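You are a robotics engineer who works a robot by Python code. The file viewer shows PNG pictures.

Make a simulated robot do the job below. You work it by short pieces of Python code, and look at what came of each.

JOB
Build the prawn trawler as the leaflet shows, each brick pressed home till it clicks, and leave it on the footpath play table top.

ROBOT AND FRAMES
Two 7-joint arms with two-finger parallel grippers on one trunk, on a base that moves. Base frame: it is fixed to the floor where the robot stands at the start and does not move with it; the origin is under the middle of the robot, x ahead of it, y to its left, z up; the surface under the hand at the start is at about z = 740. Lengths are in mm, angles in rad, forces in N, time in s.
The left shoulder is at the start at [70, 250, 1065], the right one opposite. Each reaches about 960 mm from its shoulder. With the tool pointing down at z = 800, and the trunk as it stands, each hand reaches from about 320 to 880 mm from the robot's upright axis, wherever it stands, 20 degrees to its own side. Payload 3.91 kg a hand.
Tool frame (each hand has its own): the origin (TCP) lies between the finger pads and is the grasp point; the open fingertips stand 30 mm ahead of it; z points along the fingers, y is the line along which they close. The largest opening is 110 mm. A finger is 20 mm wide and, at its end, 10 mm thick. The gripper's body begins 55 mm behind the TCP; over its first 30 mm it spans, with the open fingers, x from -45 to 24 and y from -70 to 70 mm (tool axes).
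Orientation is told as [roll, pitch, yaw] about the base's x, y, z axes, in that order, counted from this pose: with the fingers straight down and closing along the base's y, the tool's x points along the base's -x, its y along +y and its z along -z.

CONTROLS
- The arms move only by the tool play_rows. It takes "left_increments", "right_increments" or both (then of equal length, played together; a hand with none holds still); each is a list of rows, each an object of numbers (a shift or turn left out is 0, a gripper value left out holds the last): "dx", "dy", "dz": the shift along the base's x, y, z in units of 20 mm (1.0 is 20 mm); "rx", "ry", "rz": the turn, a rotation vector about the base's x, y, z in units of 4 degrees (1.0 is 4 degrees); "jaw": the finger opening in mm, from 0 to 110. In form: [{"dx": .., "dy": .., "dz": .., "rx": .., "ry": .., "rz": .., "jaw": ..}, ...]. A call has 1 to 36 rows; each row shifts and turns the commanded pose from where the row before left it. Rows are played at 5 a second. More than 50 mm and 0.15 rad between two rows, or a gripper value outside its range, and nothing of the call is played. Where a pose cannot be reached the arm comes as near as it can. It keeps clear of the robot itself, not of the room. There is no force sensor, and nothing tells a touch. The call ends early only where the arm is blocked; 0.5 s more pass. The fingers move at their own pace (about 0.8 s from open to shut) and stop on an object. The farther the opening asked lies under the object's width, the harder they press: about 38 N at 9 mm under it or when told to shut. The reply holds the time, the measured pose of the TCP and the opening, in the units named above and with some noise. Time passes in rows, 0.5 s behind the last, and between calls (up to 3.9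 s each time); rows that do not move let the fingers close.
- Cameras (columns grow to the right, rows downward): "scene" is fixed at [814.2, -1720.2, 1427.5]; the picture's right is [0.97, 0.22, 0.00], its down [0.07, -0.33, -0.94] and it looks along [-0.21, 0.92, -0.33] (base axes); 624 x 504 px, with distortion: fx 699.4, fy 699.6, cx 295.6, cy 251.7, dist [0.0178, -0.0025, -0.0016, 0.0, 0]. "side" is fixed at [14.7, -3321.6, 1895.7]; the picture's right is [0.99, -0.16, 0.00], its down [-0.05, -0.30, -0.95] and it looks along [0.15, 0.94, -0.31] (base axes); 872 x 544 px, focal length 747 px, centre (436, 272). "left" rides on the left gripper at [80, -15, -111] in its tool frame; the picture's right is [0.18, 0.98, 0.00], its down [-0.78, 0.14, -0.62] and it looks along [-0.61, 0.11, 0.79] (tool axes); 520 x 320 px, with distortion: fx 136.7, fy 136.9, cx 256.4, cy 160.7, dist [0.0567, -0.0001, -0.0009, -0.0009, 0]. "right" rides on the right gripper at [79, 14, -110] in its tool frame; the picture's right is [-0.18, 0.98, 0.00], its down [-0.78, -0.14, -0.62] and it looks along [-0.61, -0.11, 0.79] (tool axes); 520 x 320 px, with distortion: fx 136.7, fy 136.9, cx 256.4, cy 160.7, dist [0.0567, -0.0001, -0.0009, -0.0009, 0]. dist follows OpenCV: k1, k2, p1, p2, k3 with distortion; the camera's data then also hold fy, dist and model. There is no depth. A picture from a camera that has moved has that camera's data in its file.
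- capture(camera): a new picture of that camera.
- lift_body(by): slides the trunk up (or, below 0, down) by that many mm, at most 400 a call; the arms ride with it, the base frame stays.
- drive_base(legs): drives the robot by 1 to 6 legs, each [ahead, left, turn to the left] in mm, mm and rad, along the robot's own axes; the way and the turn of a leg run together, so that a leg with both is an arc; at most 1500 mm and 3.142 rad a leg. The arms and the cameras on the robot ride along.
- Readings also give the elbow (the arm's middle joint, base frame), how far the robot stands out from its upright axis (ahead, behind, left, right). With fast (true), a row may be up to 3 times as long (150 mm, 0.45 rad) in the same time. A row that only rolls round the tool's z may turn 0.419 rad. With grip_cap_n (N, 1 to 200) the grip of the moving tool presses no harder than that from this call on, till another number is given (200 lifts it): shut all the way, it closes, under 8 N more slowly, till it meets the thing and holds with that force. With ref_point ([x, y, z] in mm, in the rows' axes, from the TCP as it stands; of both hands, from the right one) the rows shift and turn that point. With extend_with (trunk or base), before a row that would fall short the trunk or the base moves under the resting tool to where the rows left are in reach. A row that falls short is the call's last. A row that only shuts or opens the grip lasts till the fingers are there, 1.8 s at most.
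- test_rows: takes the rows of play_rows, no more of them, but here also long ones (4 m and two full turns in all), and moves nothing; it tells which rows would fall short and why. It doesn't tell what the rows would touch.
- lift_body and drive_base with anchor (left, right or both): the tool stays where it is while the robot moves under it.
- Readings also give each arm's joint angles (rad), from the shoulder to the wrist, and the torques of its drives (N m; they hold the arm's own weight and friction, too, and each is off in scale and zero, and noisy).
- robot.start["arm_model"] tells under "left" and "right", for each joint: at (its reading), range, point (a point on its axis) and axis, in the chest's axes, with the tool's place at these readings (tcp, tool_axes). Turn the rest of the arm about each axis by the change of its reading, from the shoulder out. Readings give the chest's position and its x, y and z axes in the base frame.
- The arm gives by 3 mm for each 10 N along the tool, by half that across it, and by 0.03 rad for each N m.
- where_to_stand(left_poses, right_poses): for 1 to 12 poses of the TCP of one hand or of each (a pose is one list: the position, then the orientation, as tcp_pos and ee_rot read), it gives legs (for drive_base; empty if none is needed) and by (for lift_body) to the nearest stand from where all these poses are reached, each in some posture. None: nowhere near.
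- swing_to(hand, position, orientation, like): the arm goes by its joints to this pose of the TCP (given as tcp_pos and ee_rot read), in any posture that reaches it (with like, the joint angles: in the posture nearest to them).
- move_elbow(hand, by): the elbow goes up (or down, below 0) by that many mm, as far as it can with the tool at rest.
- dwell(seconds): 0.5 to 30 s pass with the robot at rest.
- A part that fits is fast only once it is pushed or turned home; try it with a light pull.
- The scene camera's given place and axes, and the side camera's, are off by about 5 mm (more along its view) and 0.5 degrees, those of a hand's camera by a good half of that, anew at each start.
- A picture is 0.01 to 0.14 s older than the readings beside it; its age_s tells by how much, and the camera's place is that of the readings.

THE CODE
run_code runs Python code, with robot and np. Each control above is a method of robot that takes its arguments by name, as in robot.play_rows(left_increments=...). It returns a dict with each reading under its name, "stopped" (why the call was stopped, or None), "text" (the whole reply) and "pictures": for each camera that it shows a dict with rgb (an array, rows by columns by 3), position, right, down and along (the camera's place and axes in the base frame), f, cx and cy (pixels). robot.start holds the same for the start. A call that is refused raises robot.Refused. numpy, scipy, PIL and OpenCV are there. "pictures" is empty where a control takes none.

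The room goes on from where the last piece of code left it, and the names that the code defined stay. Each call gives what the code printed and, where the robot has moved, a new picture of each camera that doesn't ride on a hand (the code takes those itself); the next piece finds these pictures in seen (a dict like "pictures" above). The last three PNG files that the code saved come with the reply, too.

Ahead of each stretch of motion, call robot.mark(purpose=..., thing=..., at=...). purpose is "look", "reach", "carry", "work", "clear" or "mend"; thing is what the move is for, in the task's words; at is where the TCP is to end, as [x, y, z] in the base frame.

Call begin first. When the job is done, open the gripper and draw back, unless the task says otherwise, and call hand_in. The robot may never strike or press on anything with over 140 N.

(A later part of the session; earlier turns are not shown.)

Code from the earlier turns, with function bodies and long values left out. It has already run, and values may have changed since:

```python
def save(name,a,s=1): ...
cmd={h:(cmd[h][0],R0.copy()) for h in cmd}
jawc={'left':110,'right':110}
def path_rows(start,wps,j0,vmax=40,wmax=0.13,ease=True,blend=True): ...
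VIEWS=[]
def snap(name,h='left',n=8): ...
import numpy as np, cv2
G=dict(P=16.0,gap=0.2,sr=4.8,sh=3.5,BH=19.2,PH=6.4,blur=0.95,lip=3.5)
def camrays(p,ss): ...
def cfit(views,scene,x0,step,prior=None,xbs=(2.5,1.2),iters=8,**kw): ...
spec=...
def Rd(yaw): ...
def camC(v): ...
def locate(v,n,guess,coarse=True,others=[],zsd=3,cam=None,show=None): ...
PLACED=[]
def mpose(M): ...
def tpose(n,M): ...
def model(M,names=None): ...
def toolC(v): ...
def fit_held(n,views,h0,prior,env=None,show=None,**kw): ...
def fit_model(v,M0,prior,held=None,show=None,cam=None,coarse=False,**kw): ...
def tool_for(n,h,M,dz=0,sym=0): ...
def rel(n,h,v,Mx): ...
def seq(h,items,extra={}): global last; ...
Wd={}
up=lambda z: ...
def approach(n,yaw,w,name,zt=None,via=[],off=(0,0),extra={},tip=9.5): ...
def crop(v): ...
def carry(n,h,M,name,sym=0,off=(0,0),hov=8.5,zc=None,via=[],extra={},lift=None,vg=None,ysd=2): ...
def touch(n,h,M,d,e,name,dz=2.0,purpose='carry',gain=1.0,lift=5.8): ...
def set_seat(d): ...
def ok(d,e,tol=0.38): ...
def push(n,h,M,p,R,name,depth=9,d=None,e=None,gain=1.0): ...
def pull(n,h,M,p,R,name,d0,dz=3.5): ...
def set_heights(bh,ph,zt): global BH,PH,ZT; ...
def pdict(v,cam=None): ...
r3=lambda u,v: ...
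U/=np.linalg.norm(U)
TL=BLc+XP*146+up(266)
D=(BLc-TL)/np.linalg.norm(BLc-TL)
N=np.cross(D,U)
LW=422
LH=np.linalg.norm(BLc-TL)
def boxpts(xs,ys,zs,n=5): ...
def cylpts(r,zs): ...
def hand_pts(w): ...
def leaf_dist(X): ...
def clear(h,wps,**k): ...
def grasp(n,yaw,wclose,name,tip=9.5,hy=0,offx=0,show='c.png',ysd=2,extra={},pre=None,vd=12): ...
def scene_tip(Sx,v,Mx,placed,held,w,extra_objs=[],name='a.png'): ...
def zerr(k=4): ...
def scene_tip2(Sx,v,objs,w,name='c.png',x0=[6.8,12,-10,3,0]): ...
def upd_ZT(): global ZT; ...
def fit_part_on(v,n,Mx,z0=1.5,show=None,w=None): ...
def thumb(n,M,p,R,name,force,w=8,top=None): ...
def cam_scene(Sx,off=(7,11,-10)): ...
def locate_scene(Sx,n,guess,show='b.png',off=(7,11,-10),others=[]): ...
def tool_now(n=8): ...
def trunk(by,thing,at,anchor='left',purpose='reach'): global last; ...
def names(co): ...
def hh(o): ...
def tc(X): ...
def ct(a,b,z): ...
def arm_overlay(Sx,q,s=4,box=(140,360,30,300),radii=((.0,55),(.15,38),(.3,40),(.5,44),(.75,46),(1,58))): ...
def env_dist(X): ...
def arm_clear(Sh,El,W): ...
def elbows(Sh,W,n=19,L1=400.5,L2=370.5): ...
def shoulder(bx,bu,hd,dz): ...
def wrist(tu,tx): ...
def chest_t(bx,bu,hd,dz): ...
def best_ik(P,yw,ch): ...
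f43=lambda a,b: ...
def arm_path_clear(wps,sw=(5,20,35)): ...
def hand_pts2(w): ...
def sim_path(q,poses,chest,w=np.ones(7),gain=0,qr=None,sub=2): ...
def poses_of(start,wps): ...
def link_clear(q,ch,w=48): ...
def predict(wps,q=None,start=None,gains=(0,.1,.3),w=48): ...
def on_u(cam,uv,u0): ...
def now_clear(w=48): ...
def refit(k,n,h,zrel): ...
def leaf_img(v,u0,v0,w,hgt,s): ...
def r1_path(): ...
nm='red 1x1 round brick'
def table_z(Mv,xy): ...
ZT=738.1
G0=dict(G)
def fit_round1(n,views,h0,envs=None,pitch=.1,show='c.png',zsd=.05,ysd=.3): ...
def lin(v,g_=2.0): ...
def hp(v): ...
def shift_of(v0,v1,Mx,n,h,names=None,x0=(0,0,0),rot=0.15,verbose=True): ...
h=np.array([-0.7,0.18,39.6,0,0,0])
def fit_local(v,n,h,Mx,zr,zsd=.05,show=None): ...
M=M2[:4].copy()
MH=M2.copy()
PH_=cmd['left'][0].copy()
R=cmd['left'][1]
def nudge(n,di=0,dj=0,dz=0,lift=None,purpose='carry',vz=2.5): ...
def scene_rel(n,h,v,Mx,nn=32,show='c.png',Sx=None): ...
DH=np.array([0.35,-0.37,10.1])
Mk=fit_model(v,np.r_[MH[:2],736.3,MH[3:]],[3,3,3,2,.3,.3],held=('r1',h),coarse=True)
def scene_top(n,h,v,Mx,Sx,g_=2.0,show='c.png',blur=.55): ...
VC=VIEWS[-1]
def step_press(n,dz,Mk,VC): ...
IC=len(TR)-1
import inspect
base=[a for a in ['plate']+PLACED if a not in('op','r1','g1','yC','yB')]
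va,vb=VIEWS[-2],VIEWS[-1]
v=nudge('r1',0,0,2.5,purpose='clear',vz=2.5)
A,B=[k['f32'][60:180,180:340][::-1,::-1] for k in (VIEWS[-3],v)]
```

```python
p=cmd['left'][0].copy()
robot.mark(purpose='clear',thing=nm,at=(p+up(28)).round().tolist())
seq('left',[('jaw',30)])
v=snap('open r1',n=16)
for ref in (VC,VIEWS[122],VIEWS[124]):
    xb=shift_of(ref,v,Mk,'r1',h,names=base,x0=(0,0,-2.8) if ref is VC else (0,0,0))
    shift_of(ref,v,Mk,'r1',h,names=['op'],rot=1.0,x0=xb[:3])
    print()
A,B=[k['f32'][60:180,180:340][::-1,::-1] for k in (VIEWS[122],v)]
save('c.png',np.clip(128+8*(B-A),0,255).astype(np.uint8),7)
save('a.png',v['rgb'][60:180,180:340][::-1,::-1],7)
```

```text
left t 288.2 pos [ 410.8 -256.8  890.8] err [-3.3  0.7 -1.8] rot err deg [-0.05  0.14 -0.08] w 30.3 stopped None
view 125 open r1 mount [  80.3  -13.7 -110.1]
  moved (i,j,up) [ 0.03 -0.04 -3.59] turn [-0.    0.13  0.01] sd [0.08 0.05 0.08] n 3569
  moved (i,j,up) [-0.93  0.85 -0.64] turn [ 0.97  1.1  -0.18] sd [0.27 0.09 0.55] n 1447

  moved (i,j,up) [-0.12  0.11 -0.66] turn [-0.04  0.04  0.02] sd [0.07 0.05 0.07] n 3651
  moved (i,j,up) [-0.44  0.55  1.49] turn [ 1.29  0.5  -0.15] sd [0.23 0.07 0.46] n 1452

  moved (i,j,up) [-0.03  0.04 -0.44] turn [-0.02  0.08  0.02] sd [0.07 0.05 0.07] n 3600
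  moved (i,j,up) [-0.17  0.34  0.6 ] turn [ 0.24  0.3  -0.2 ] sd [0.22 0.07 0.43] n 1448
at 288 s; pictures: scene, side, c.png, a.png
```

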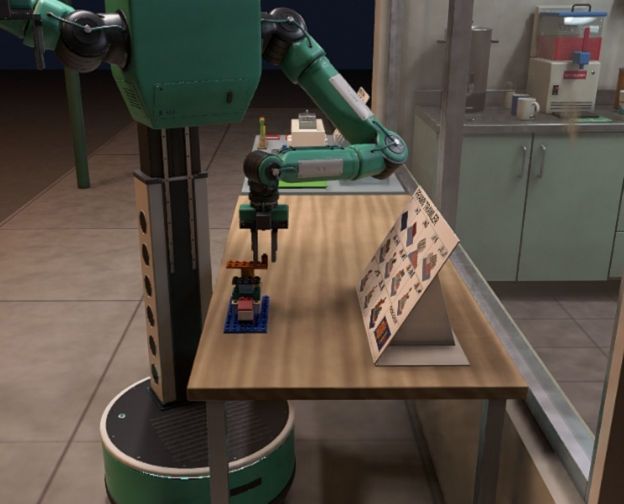

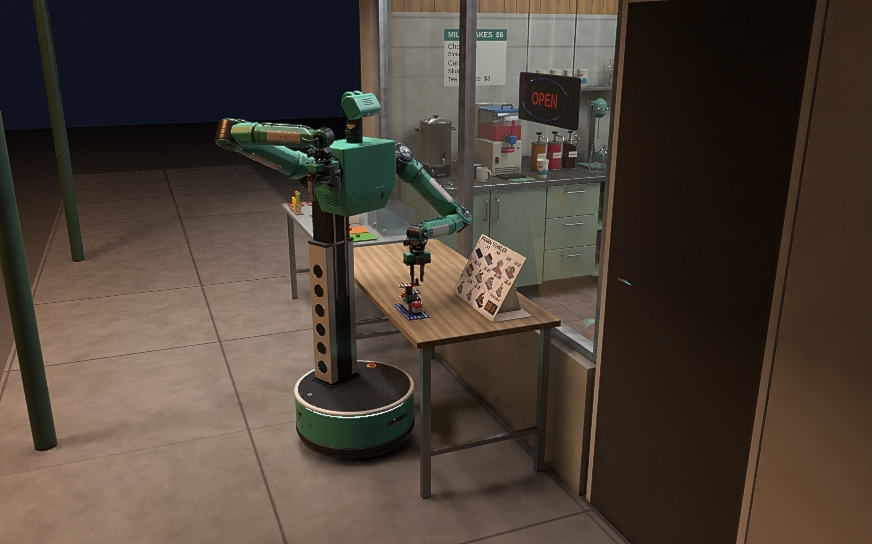

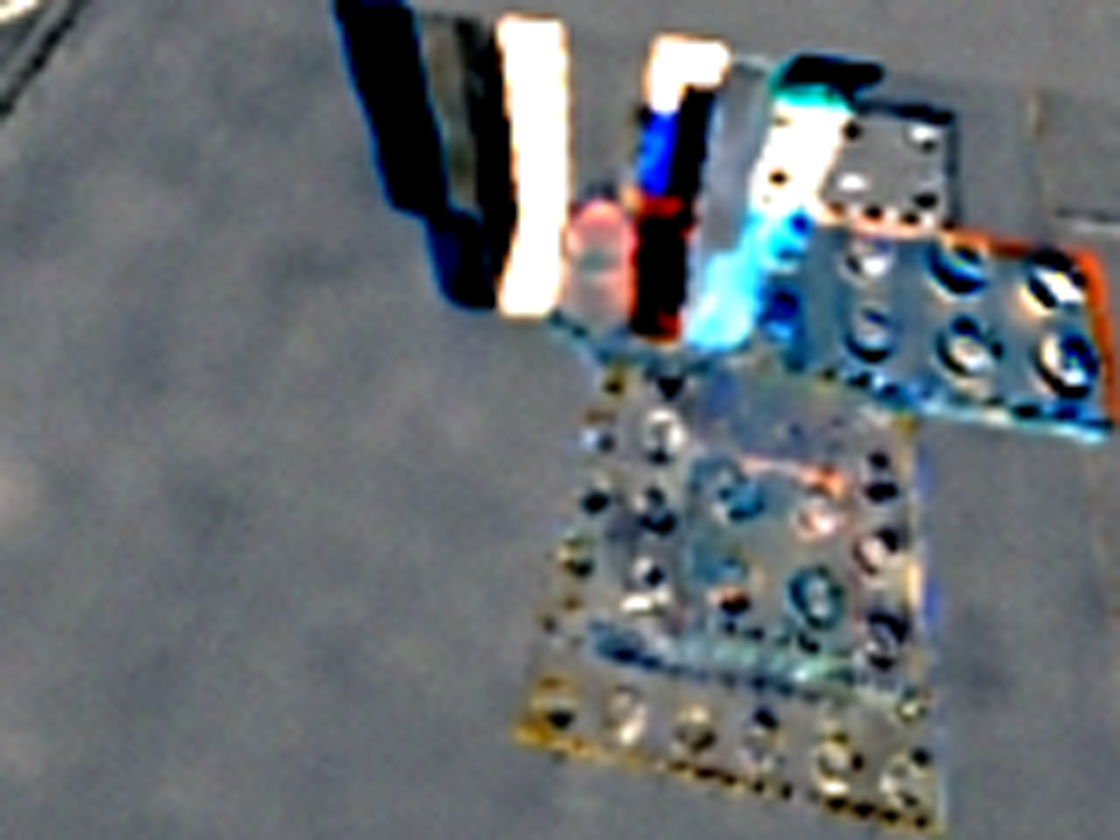

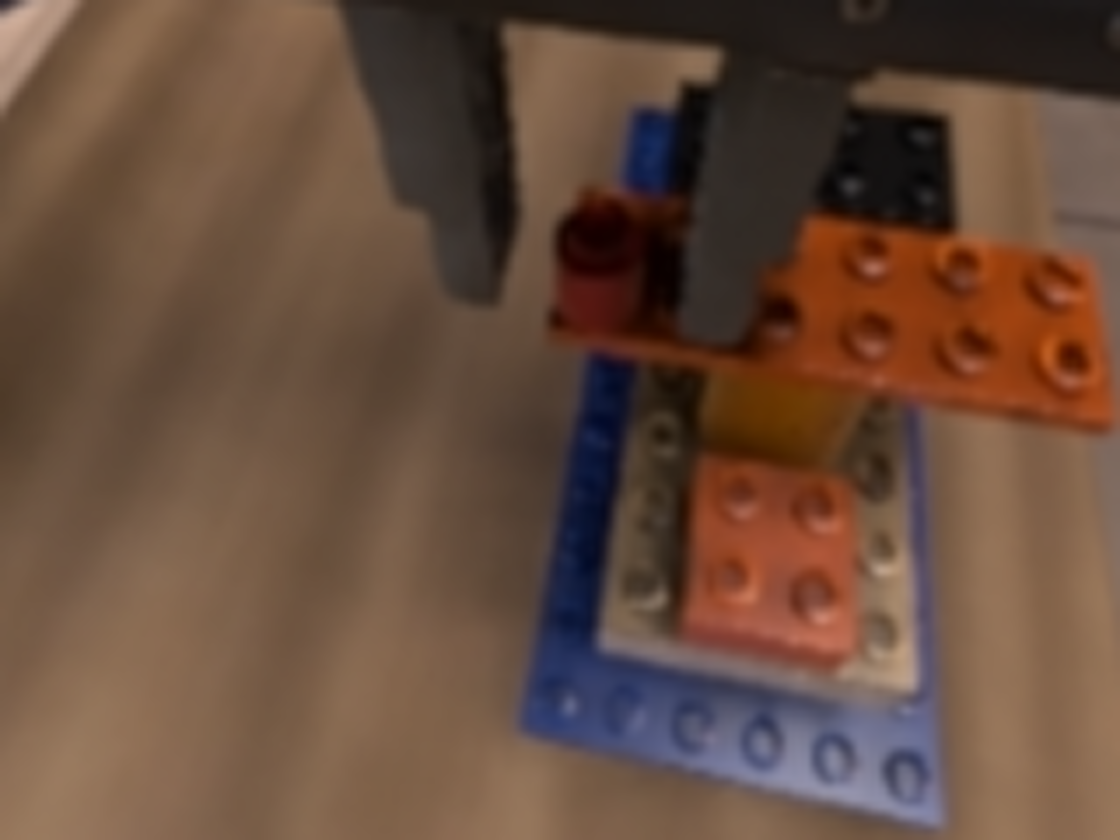

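```python
print(tc(cmd['left'][0]), Wd['g1'], tc(np.r_[Wd['g1'][:2],739]), ZT, Wd['r1'])
now_clear()
p,Rn=cmd['left']
x=Wd['g1']; top_g=ZT+G[spec['g1'][2]]+4.6; pp_=np.array([x[0],x[1],top_g+44]); print(pp_, G)
for via_,zt in [([(p+up(28),Rn,None,22),(ct(-130,10,900),Rd(-77),36,42)],850),([(p+up(30),Rn,None,22),(ct(-130,10,872),Rd(-77),36,42)],830),([(p+up(30),Rn,None,22),(ct(-110,-10,872),Rd(-77),36,42)],830)]:
    wps=via_+[(np.r_[pp_[:2]*0.9+0.1*via_[-1][0][:2],zt],Rd(-77),36,42),(pp_,Rd(-77),None,25),(pp_-up(28),Rd(-77),None,12)]
    print([tc(w[0])[0] if isinstance(tc(w[0]),tuple) else np.round(tc(w[0])) for w in wps])
    predict(wps); clear('left',wps)
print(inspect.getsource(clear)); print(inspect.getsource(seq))
```

```text
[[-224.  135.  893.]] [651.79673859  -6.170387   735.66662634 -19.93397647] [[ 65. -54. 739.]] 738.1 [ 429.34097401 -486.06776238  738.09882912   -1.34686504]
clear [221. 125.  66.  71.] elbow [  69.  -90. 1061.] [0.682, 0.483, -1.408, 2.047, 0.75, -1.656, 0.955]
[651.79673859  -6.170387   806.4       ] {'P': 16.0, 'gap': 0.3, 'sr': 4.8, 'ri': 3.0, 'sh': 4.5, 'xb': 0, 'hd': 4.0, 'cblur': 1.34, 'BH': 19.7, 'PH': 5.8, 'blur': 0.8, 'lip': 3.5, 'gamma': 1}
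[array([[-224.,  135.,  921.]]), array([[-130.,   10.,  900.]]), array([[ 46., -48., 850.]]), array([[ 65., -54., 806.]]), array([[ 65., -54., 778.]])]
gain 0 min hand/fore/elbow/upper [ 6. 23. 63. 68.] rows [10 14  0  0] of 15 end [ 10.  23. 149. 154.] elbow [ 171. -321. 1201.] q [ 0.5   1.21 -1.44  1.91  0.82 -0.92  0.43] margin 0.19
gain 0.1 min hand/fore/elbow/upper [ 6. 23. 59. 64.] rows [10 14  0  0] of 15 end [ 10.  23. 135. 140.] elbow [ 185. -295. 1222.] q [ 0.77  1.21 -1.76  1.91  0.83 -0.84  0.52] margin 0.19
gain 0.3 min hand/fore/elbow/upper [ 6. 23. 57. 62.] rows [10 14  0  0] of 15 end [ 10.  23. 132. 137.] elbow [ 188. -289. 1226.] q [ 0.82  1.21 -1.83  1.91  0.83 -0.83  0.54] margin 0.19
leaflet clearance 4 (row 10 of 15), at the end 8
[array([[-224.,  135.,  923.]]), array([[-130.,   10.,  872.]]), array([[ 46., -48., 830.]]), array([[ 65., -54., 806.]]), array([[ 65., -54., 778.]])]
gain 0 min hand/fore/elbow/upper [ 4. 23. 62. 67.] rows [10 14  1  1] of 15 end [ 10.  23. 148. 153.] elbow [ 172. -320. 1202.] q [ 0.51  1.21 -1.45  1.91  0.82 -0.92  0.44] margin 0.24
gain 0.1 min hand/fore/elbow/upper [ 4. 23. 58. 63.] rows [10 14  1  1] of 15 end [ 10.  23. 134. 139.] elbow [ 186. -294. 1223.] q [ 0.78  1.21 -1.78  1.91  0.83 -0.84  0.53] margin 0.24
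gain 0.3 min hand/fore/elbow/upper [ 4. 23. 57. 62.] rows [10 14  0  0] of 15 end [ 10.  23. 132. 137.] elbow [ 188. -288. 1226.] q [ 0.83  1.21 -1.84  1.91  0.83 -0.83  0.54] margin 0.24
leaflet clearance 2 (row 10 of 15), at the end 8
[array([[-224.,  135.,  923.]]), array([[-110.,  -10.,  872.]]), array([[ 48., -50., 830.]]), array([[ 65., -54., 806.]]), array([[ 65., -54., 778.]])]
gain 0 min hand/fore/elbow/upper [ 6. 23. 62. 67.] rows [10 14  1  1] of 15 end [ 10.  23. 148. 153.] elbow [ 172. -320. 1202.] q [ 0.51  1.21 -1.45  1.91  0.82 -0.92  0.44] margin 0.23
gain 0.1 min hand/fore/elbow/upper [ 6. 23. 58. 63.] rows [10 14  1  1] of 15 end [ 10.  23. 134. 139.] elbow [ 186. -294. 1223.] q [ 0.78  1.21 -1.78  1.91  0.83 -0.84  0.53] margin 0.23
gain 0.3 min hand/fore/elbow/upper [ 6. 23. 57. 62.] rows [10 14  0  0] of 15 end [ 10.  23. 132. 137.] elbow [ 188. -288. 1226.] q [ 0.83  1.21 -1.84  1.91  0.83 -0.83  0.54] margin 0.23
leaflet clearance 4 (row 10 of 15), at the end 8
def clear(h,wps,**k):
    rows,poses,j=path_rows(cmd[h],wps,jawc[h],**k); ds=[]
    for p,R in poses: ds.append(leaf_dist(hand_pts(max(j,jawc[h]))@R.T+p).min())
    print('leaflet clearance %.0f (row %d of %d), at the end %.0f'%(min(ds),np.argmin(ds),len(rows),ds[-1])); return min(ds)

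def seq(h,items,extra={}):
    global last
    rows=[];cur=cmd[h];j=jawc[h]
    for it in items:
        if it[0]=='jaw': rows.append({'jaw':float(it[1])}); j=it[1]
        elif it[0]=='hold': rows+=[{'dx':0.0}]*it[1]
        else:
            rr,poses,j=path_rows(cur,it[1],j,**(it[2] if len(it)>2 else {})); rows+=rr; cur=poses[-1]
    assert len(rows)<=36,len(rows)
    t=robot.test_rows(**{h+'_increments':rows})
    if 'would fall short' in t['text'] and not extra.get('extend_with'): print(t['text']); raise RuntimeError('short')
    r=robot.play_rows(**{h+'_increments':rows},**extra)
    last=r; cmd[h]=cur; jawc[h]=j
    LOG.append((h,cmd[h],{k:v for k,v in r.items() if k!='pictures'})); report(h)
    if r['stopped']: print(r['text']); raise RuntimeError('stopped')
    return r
at 288 s; pictures: none, as the robot has not moved
```

```python
p,Rn=cmd['left']
off=(ct(65,-65,0)-ct(65,-54,0))[:2]
pp_=np.array([x[0]+off[0],x[1]+off[1],top_g+44])
via_=[(p+up(30),Rn,None,22),(ct(-110,-25,880),Rd(-77),36,42),(ct(10,-70,835),Rd(-77),36,42)]
wps=via_+[(np.r_[pp_[:2]*0.9+0.1*via_[-1][0][:2],pp_[2]+8],Rd(-77),36,42),(pp_,Rd(-77),None,25)]
predict(wps); clear('left',wps)
wps+=[(ct(65,-57,778),Rd(-77),None,12)]
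predict(wps); clear('left',wps)
print(ct(0,1,0)-ct(0,0,0))
```

```text
gain 0 min hand/fore/elbow/upper [20. 40. 61. 66.] rows [12 12  1  1] of 13 end [ 20.  40. 145. 150.] elbow [ 175. -334. 1225.] q [ 0.52  1.28 -1.45  1.99  0.83 -0.93  0.44] margin 0.18
gain 0.1 min hand/fore/elbow/upper [20. 40. 58. 63.] rows [12 12  1  1] of 13 end [ 20.  40. 133. 138.] elbow [ 187. -312. 1243.] q [ 0.8   1.28 -1.77  1.99  0.84 -0.87  0.52] margin 0.18
gain 0.3 min hand/fore/elbow/upper [20. 40. 57. 62.] rows [12 12  0  0] of 13 end [ 20.  40. 130. 135.] elbow [ 190. -306. 1247.] q [ 0.87  1.27 -1.85  1.99  0.84 -0.85  0.54] margin 0.18
leaflet clearance 18 (row 12 of 13), at the end 18
gain 0 min hand/fore/elbow/upper [12. 25. 62. 67.] rows [14 14  1  1] of 15 end [ 12.  25. 148. 153.] elbow [ 172. -321. 1203.] q [ 0.51  1.22 -1.46  1.91  0.82 -0.91  0.44] margin 0.18
gain 0.1 min hand/fore/elbow/upper [12. 25. 58. 63.] rows [14 14  1  1] of 15 end [ 12.  25. 134. 139.] elbow [ 186. -294. 1224.] q [ 0.78  1.21 -1.79  1.91  0.82 -0.84  0.53] margin 0.18
gain 0.3 min hand/fore/elbow/upper [12. 25. 57. 62.] rows [14 14  0  0] of 15 end [ 12.  25. 132. 137.] elbow [ 188. -289. 1227.] q [ 0.83  1.21 -1.85  1.91  0.82 -0.82  0.55] margin 0.18
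leaflet clearance 11 (row 14 of 15), at the end 11
[ 0.23193588 -0.97273108  0.        ]
at 288 s; pictures: none, as the robot has not moved
```

```python
PLACED.append('r1'); M_r1=Mk.copy(); VR=dict(VC=VC,V122=VIEWS[122],V125=VIEWS[125],h=np.array(h))
nm='green 1x1 round brick'
v=approach('g1',-77,36,nm,zt=None,via=via_,off=off,tip=9.8)
now_clear()
save('c.png',v['rgb'][::-1,::-1],2)
```

```text
leaflet clearance 18 (row 12 of 13), at the end 18
left t 291.7 pos [646.5   5.8 804.2] err [-2.7  1.3 -2.2] rot err deg [ 0.08  0.35 -0.14] w 36.5 stopped None
view 126 pre g1 mount [  79.9  -14.7 -111.9]
g1 [654.14  -9.41 727.9  -12.13] sd [0.15 0.27 0.51 4.14] rms 1.8
clear [ 22.  41. 145. 150.] elbow [ 174. -335. 1223.] [0.497, 1.279, -1.428, 1.99, 0.831, -0.929, 0.438]
at 292 s; pictures: scene, side, b.png, a.png, c.png
```

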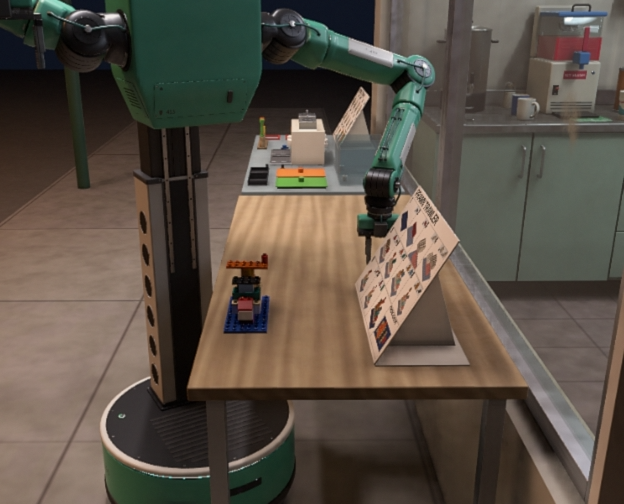

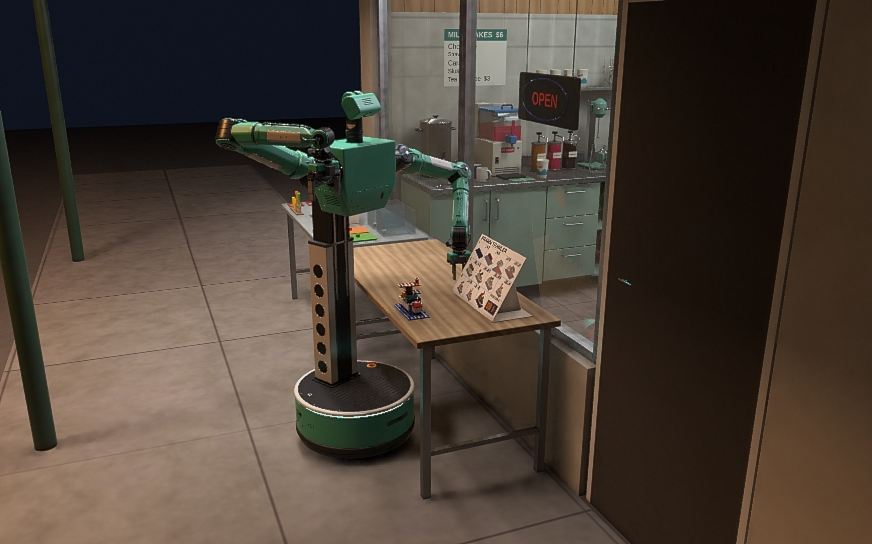

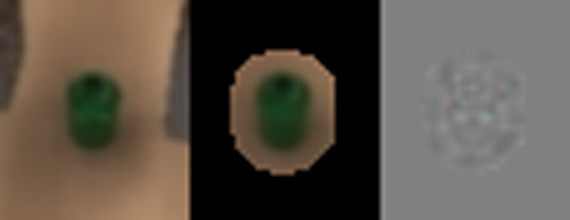

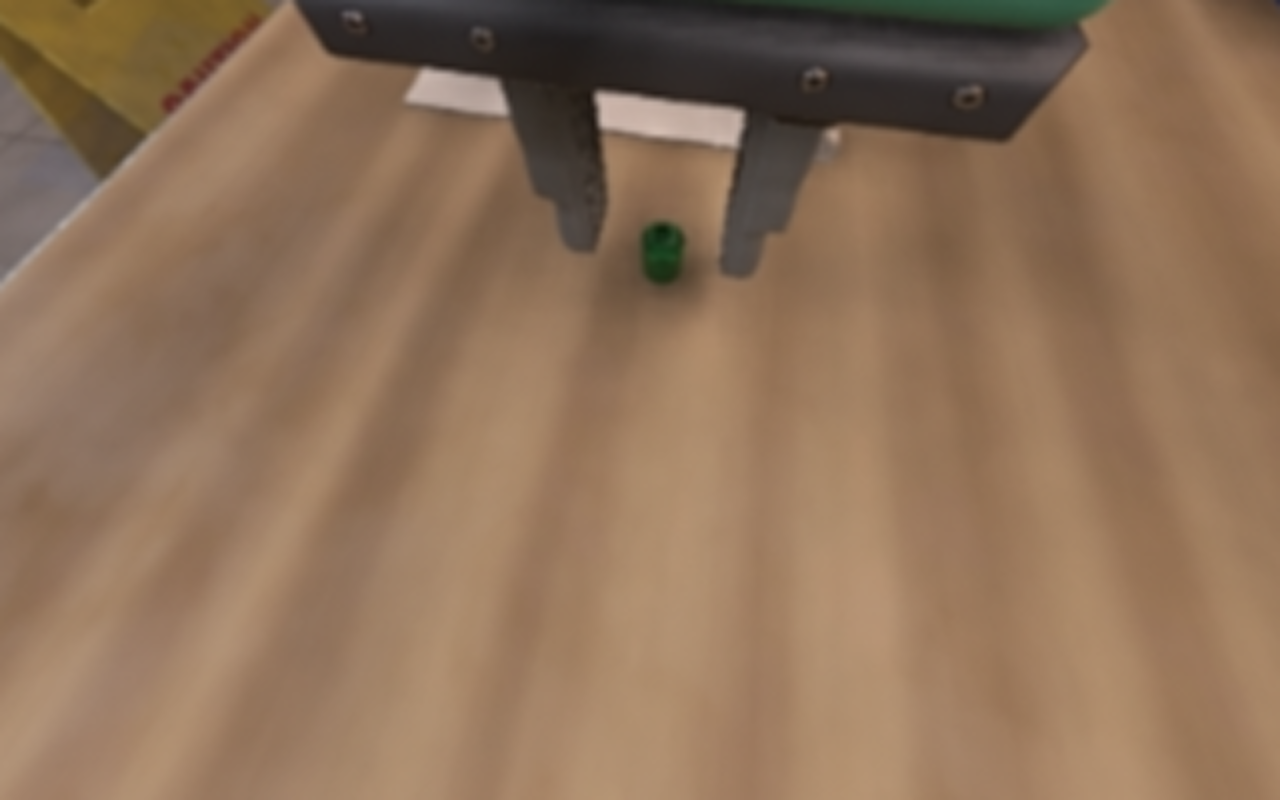

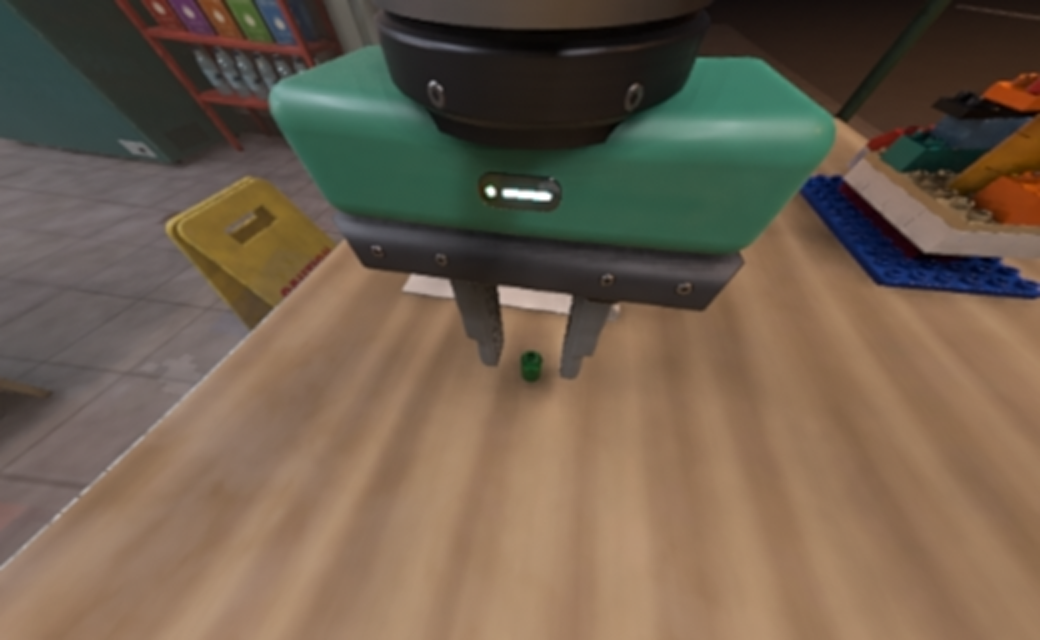

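```python
vp=VIEWS[-1]
vr=[k for k in VIEWS if k.get('name')=='pre r1'][-1]
for gp in (0.3,0.75,1.0):
    G['gap']=gp
    locate(vr,'r1',np.r_[Wd['r1'][:2],ZT,0],zsd=5); locate(vp,'g1',np.r_[652,-6,ZT,0],zsd=5)
G.update(G0)
xg=locate(vp,'g1',np.r_[652,-4,738.5,0],zsd=.05,show='b.png'); print(tc(np.r_[xg[:2],739]))
C,Rc=camC(vp); rays=camrays(vp,1)
def gp_(u,v_,z):
    d=rays[int(round(v_)),int(round(u))]@Rc; return C+d*(z-C[2])/d[2]
# leaflet base edge in the flipped x4 crop
for (a,b) in [(405,103),(500,113),(620,133),(735,148),(835,158)]:
    u=419.5-a/4; v_=199.5-b/4
    print(tc(gp_(u,v_,739)))
print(tc(np.r_[cmd['left'][0]]))
print(TL,U,D,N,LW,LH, tc(TL), tc(TL+D*LH))
```

```text
r1 [ 431.06 -490.3   728.73   -0.65] sd [0.16 0.35 0.75 4.48] rms 1.7
g1 [653.93  -9.08 728.49  21.85] sd [0.16 0.31 0.57 4.99] rms 2.0
r1 [ 430.75 -489.65  729.92   -3.52] sd [0.17 0.33 0.72 4.39] rms 1.7
g1 [653.71  -8.4  729.89   9.26] sd [0.16 0.38 0.67 4.62] rms 2.0
r1 [ 431.06 -490.46  728.07   -3.46] sd [0.14 0.28 0.64 4.43] rms 1.8
g1 [653.12  -6.57 733.56 -15.76] sd [0.18 0.36 0.67 4.83] rms 1.8
g1 [652.42  -4.18 738.49  -6.05] sd [0.12 0.15 0.05 3.95] rms 2.0
[[ 66. -56. 739.]]
[[195.   6. 739.]]
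[[150.   6. 739.]]
[[ 94.   4. 739.]]
[[ 44.   3. 739.]]
[[  2.   6. 739.]]
[[ 65. -65. 806.]]
[ 743.01873725  -40.13736173 1006.        ] [ 0.23193588 -0.97273108  0.        ] [-0.4680388  -0.11159815 -0.87663307] [-0.85272823 -0.20332266  0.4811595 ] 422 303.43368303469543 [[ 146.    0. 1006.]] [[  0.   0. 740.]]
at 292 s; pictures: b.png
```

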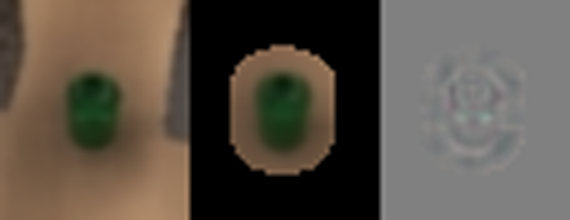

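```python
Wd['g1']=xg
vg,h=grasp('g1',-77,4,nm,tip=9.8,pre=16)
now_clear()
save('a.png',vg['rgb'][60:180,180:340][::-1,::-1],7)
print(h)
```

```text
leaflet clearance 9 (row 3 of 4), at the end 9
left t 293.3 pos [650.3  -3.8 775.8] err [-2.1  0.9 -2.1] rot err deg [ 0.08  0.35 -0.14] w 14.6 stopped None
view 127 grip g1 mount [  80.3  -15.3 -112.6]
held g1 [ 0.84  0.65 39.83 -0.55 -0.03 -0.02] sd [0.15 0.14 0.1  1.82 0.1  0.1 ] [2.2]
clear [ 11.  23. 147. 152.] elbow [ 172. -321. 1203.] [0.517, 1.215, -1.468, 1.906, 0.822, -0.901, 0.438]
[ 0.83660168  0.64904122 39.83118121 -0.54655844 -0.02951003 -0.01500352]
at 293 s; pictures: scene, side, c.png, a.png
```

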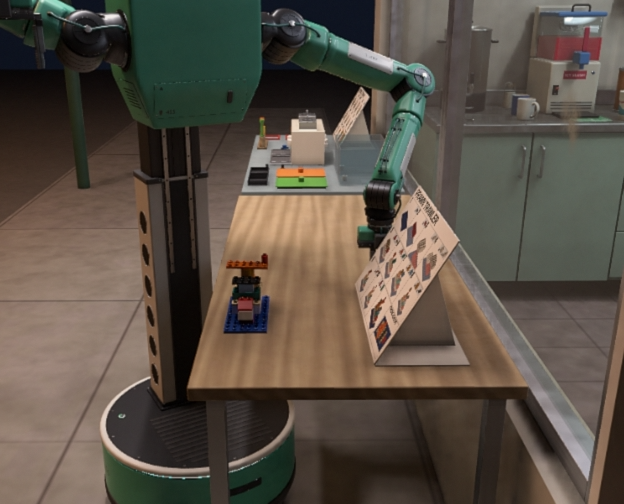

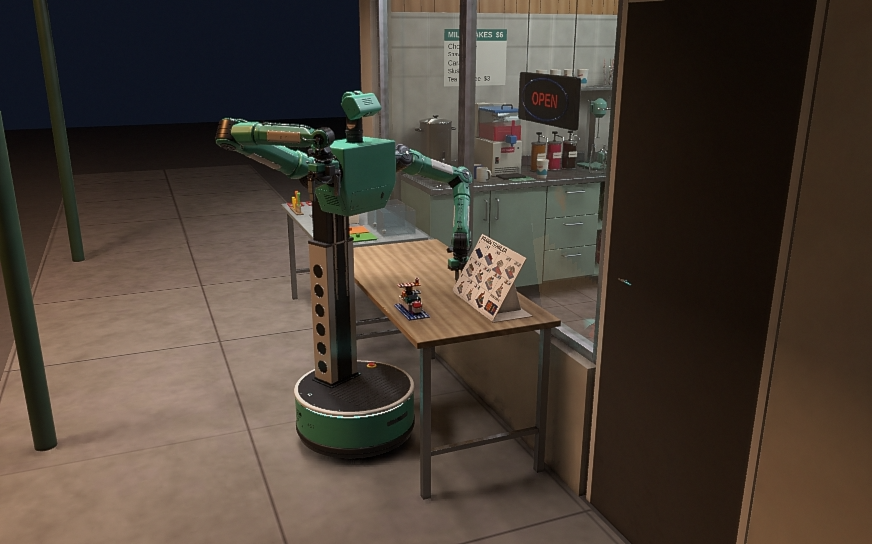

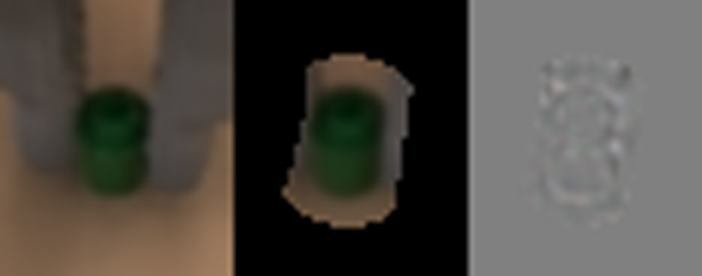

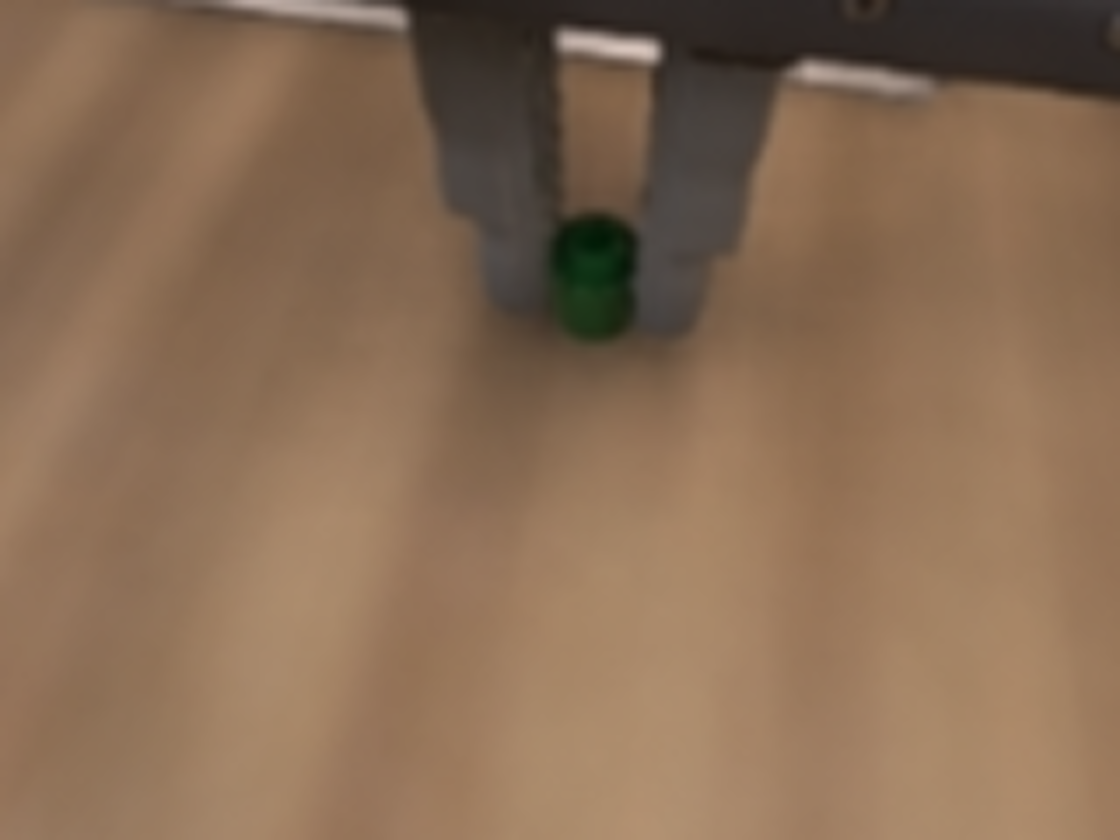

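```python
vgr=[k for k in VIEWS if k.get('name')=='grip r1'][-1]
for gp in (0.6,0.9):
    G['gap']=gp
    fit_held('r1',[lin(vgr)],[0,0.2,39.6,0,0,0],[3,1,.05,.01,.05,.01])
    fit_held('g1',[lin(vg)],[0.5,0.2,39.6,0,0,0],[3,1,.05,.01,.05,.01])
G.update(G0)
print(VR['h'], M, Mk, MH, DH, PH_)
h=np.array([0.5,0.18,39.6,0,0,0])
pT,RT=tool_for('g1',h,M[:4]); print(pT,tc(pT), tool_for('r1',VR['h'],M[:4])[0], tpose('g1',M)[0], tpose('r1',M)[0])
print(mpose(M)[1].round(3), R.round(4), RT.round(4))
A=np.concatenate([k['rgb'][85:115,242:272][::-1,::-1] for k in (vgr,vg,VR['VC'])],1); save('a.png',A,14)
```

```text
held r1 [-0.66 -0.13 39.6  -0.   -0.   -0.  ] sd [0.18 0.19 0.05 0.01 0.05 0.01] [2.2]
held g1 [ 1.07  0.41 39.6  -0.   -0.   -0.  ] sd [0.13 0.14 0.05 0.01 0.05 0.01] [2.3]
held r1 [-0.68 -0.1  39.6  -0.   -0.   -0.  ] sd [0.18 0.2  0.05 0.01 0.05 0.01] [2.1]
held g1 [ 1.08  0.33 39.6  -0.   -0.   -0.  ] sd [0.13 0.14 0.05 0.01 0.05 0.01] [2.2]
[-0.7   0.18 39.6   0.    0.    0.  ] [ 384.54539376 -305.22305536  737.7881396   -76.97425245] [ 384.15579024 -305.56282938  735.84243894  -77.1432462     0.11269625    0.16227768] [ 384.54539376 -305.22305536  737.7881396   -76.97425245   -0.02907131    0.10517241] [ 0.35 -0.37 10.1 ] [ 414.19566076 -257.24778001  903.1       ]
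[ 336.49640894 -275.79556042  893.2881396 ] [[-304.  135.  893.]] [ 414.16745251 -256.59532628  893.2881396 ] [ 336.5590829  -275.26785598  853.6881396 ] [ 414.50059314 -257.2367445   853.6881396 ]
[[ 0.225  0.974  0.   ]
 [-0.974  0.225  0.   ]
 [ 0.     0.     1.   ]] [[-0.2261  0.9741  0.0026]
 [ 0.9741  0.2261 -0.0042]
 [-0.0047  0.0016 -1.    ]] [[-0.2286  0.9735  0.0026]
 [ 0.9735  0.2286 -0.0042]
 [-0.0047  0.0016 -1.    ]]
at 293 s; pictures: a.png
```

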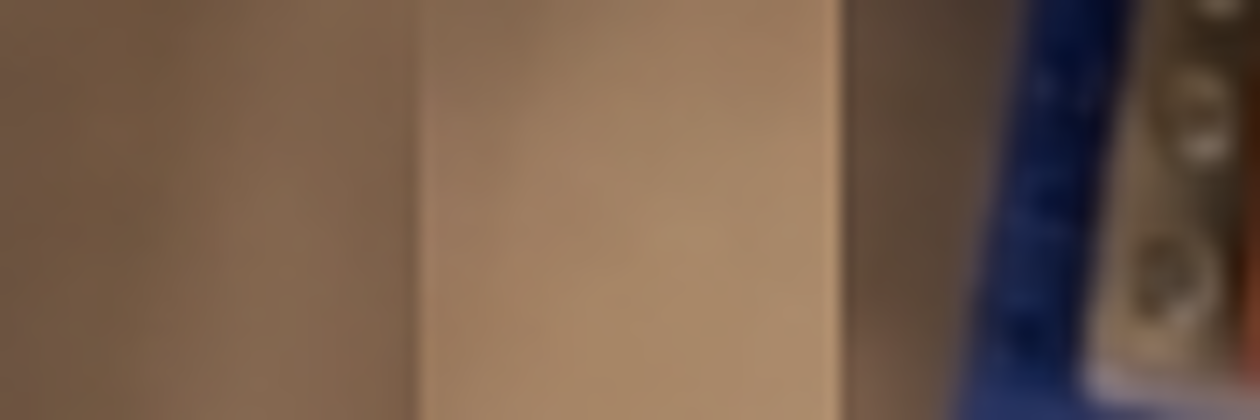

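```python
h=np.array([1.07,0.25,39.6,0,0,0])
pT,RT=tool_for('g1',h,Mk[:4]); p0,Rn=cmd['left']
ph=pT+up(10.5)
wps=[(ct(62,-63,808),Rn,None,22),(ct(-10,-68,850),RT,None,40),(ct(-200,15,915),RT,None,42),(np.r_[ph[:2]+(ct(0,-12,0)-ct(0,0,0))[:2],ph[2]+16],RT,None,40),(ph+up(6),RT,None,12),(ph,RT,None,8)]
predict(wps); clear('left',wps)
rows,poses,j=path_rows(cmd['left'],wps,jawc['left'])
print(robot.test_rows(left_increments=rows)['text']); print(np.array([tc(k[0])[0] for k in poses]))
```

```text
gain 0 min hand/fore/elbow/upper [13. 30. 73. 78.] rows [ 0  0 11 11] of 16 end [297. 177.  78.  83.] elbow [   9.  -52. 1032.] q [ 0.65  0.29 -1.44  2.02  0.7  -1.77  1.07] margin 0.14
gain 0.1 min hand/fore/elbow/upper [13. 30. 54. 59.] rows [ 0  0 11 11] of 16 end [297. 180.  75.  80.] elbow [  41.    8. 1099.] q [ 0.91  0.29 -1.69  2.02  0.87 -1.58  1.26] margin 0.14
gain 0.3 min hand/fore/elbow/upper [13. 30. 68. 73.] rows [ 0  0 11 11] of 16 end [297. 186.  88.  93.] elbow [  46.   29. 1126.] q [ 1.    0.28 -1.78  2.02  0.92 -1.5   1.32] margin 0.14
leaflet clearance 12 (row 0 of 16), at the end 310
every row is in reach
[[  65.  -58.  789.]
 [  59.  -63.  810.]
 [  26.  -65.  829.]
 [  -7.  -68.  848.]
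 [ -43.  -54.  861.]
 [ -78.  -38.  873.]
 [-114.  -23.  885.]
 [-149.   -7.  898.]
 [-185.    8.  910.]
 [-215.   31.  915.]
 [-242.   59.  916.]
 [-269.   87.  917.]
 [-296.  114.  918.]
 [-305.  130.  913.]
 [-305.  136.  905.]
 [-305.  136.  902.]]
at 293 s; pictures: scene, side
```

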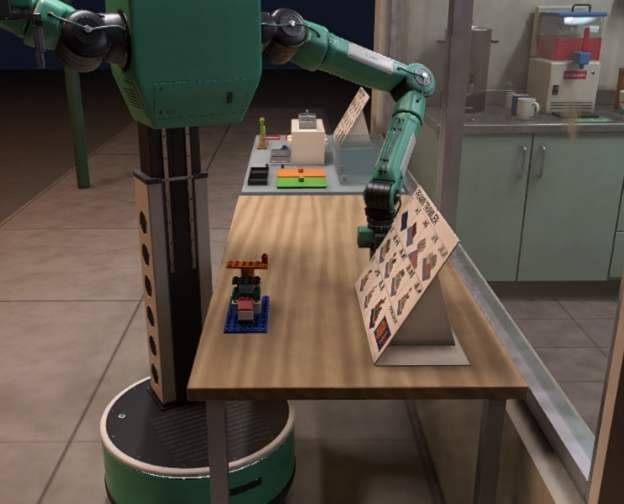

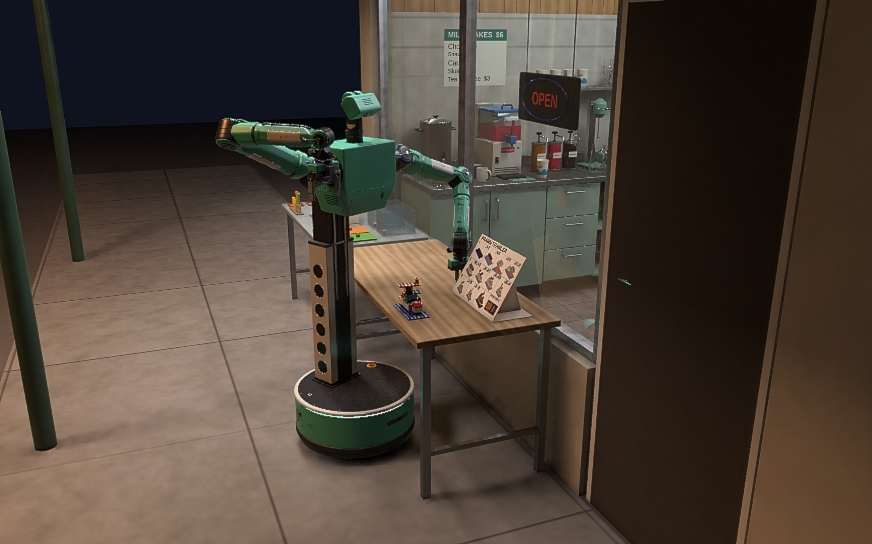

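```python
pT,RT=tool_for('g1',h,M[:4]); ph=pT+up(10.3)
wps=[(ct(62,-63,808),Rn,None,22),(ct(-10,-68,850),RT,None,40),(ct(-200,15,915),RT,None,42),(np.r_[ph[:2]+(ct(0,-12,0)-ct(0,0,0))[:2],ph[2]+16],RT,None,40),(ph+up(6),RT,None,12),(ph,RT,None,8)]
robot.mark(purpose='carry',thing=nm,at=pT.round().tolist())
seq('left',[('path',wps)])
now_clear()
vh=snap('hover g1',n=16); save('a.png',vh['rgb'][60:180,180:340][::-1,::-1],7)
M2=fit_model(vh,np.r_[M[:4],0,0],[3,3,3,2,.3,.3],held=('g1',h),show='b.png',coarse=True)
print(M2, rel('g1',h,vh,M2))
```

```text
left t 297.6 pos [ 333.3 -274.5  901.4] err [-3.3  1.9 -2.2] rot err deg [ 0.08  0.35 -0.16] w 14.6 stopped None
clear [297. 177.  77.  82.] elbow [  10.  -54. 1029.] [0.646, 0.297, -1.435, 2.026, 0.695, -1.768, 1.066]
view 128 hover g1 mount [  80.9  -14.  -112. ]
model [ 385.37 -306.69  736.62  -76.85    0.12   -0.08] sd [0.09 0.07 0.13 0.05 0.05 0.06] 3.3
  part off its seat (i,j,up) [-1.92 -0.16 11.47] deg [-0.1  -0.1  -0.12]
[ 385.3732266  -306.69229517  736.61759468  -76.85159367    0.11811482   -0.07731199] (array([-1.92122436, -0.1590438 , 11.47124427]), array([-0.10204889, -0.09754116, -0.1227384 ]))
at 298 s; pictures: scene, side, a.png, b.png
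```

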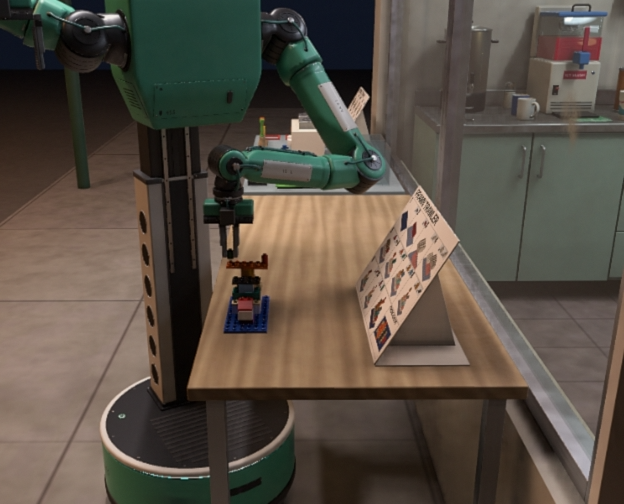

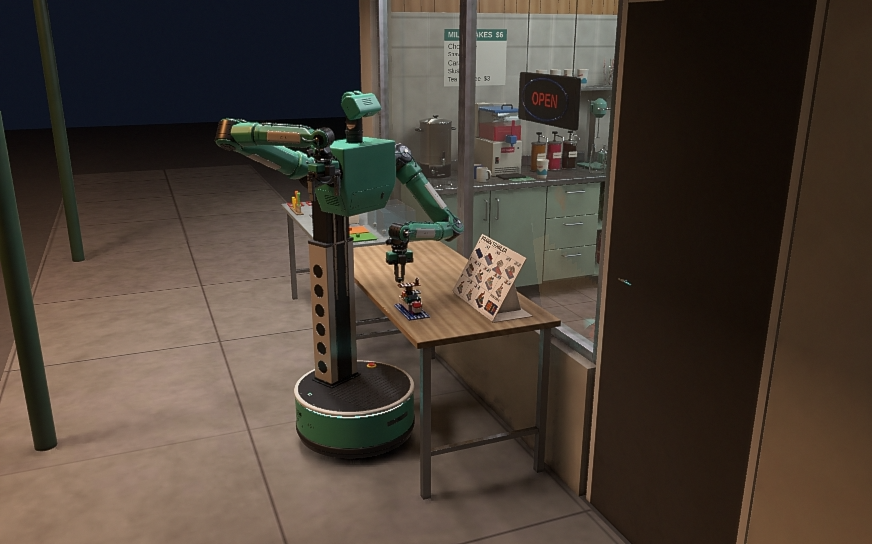

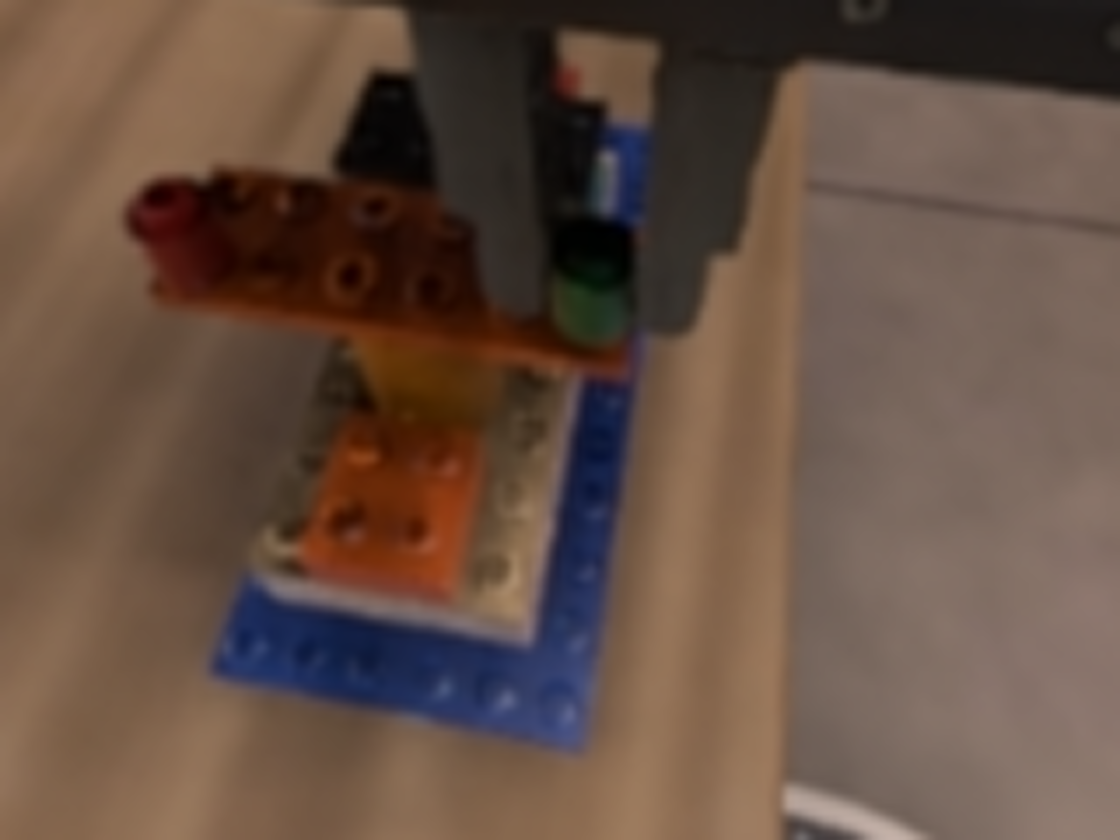

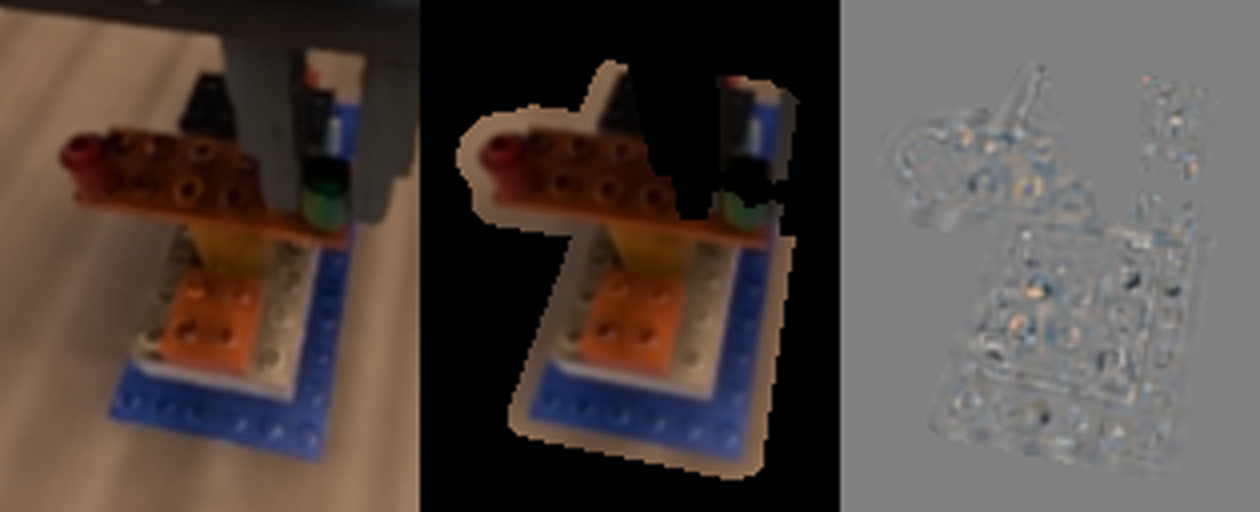

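```python
PLACED.remove('r1')
try:
    v116=VIEWS[116]; print('r1 hover:',rel('r1',VR['h'],v116,MH))
    fit_local(v116,'r1',VR['h'],MH,10.1)
    fit_local(v116,'r1',VR['h'],MH,10.1,zsd=2)
finally: PLACED.append('r1')
print('g1 hover')
for gp in (0.6,):
    G['gap']=gp
    fit_held('g1',[lin(vh)],h,[3,1,.05,.01,.05,.01],env=[model(M2)],show='c.png')
G.update(G0)
for zr in (10.0,11.0): fit_local(vh,'g1',h,M2,zr)
fit_local(vh,'g1',h,M2,10.5,zsd=2,show='b.png')
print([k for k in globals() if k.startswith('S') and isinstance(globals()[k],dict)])
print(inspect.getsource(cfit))
```

```text
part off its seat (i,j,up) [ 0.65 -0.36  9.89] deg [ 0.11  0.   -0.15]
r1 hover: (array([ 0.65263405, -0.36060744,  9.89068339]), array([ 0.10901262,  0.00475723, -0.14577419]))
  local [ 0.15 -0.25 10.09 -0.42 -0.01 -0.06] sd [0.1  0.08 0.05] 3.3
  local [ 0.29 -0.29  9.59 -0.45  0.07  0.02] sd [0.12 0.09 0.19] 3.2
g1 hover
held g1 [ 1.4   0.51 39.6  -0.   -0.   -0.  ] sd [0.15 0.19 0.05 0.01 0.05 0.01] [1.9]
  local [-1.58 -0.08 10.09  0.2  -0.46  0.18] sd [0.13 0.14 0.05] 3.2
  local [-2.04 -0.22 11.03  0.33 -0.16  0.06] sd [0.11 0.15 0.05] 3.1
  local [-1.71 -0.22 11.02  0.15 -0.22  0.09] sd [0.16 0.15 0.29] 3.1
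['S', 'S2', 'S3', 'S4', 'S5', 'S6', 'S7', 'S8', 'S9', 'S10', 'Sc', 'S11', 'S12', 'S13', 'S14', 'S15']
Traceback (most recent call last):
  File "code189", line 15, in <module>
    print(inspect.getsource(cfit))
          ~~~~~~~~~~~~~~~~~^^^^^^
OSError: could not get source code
at 298 s; pictures: c.png, b.png
```

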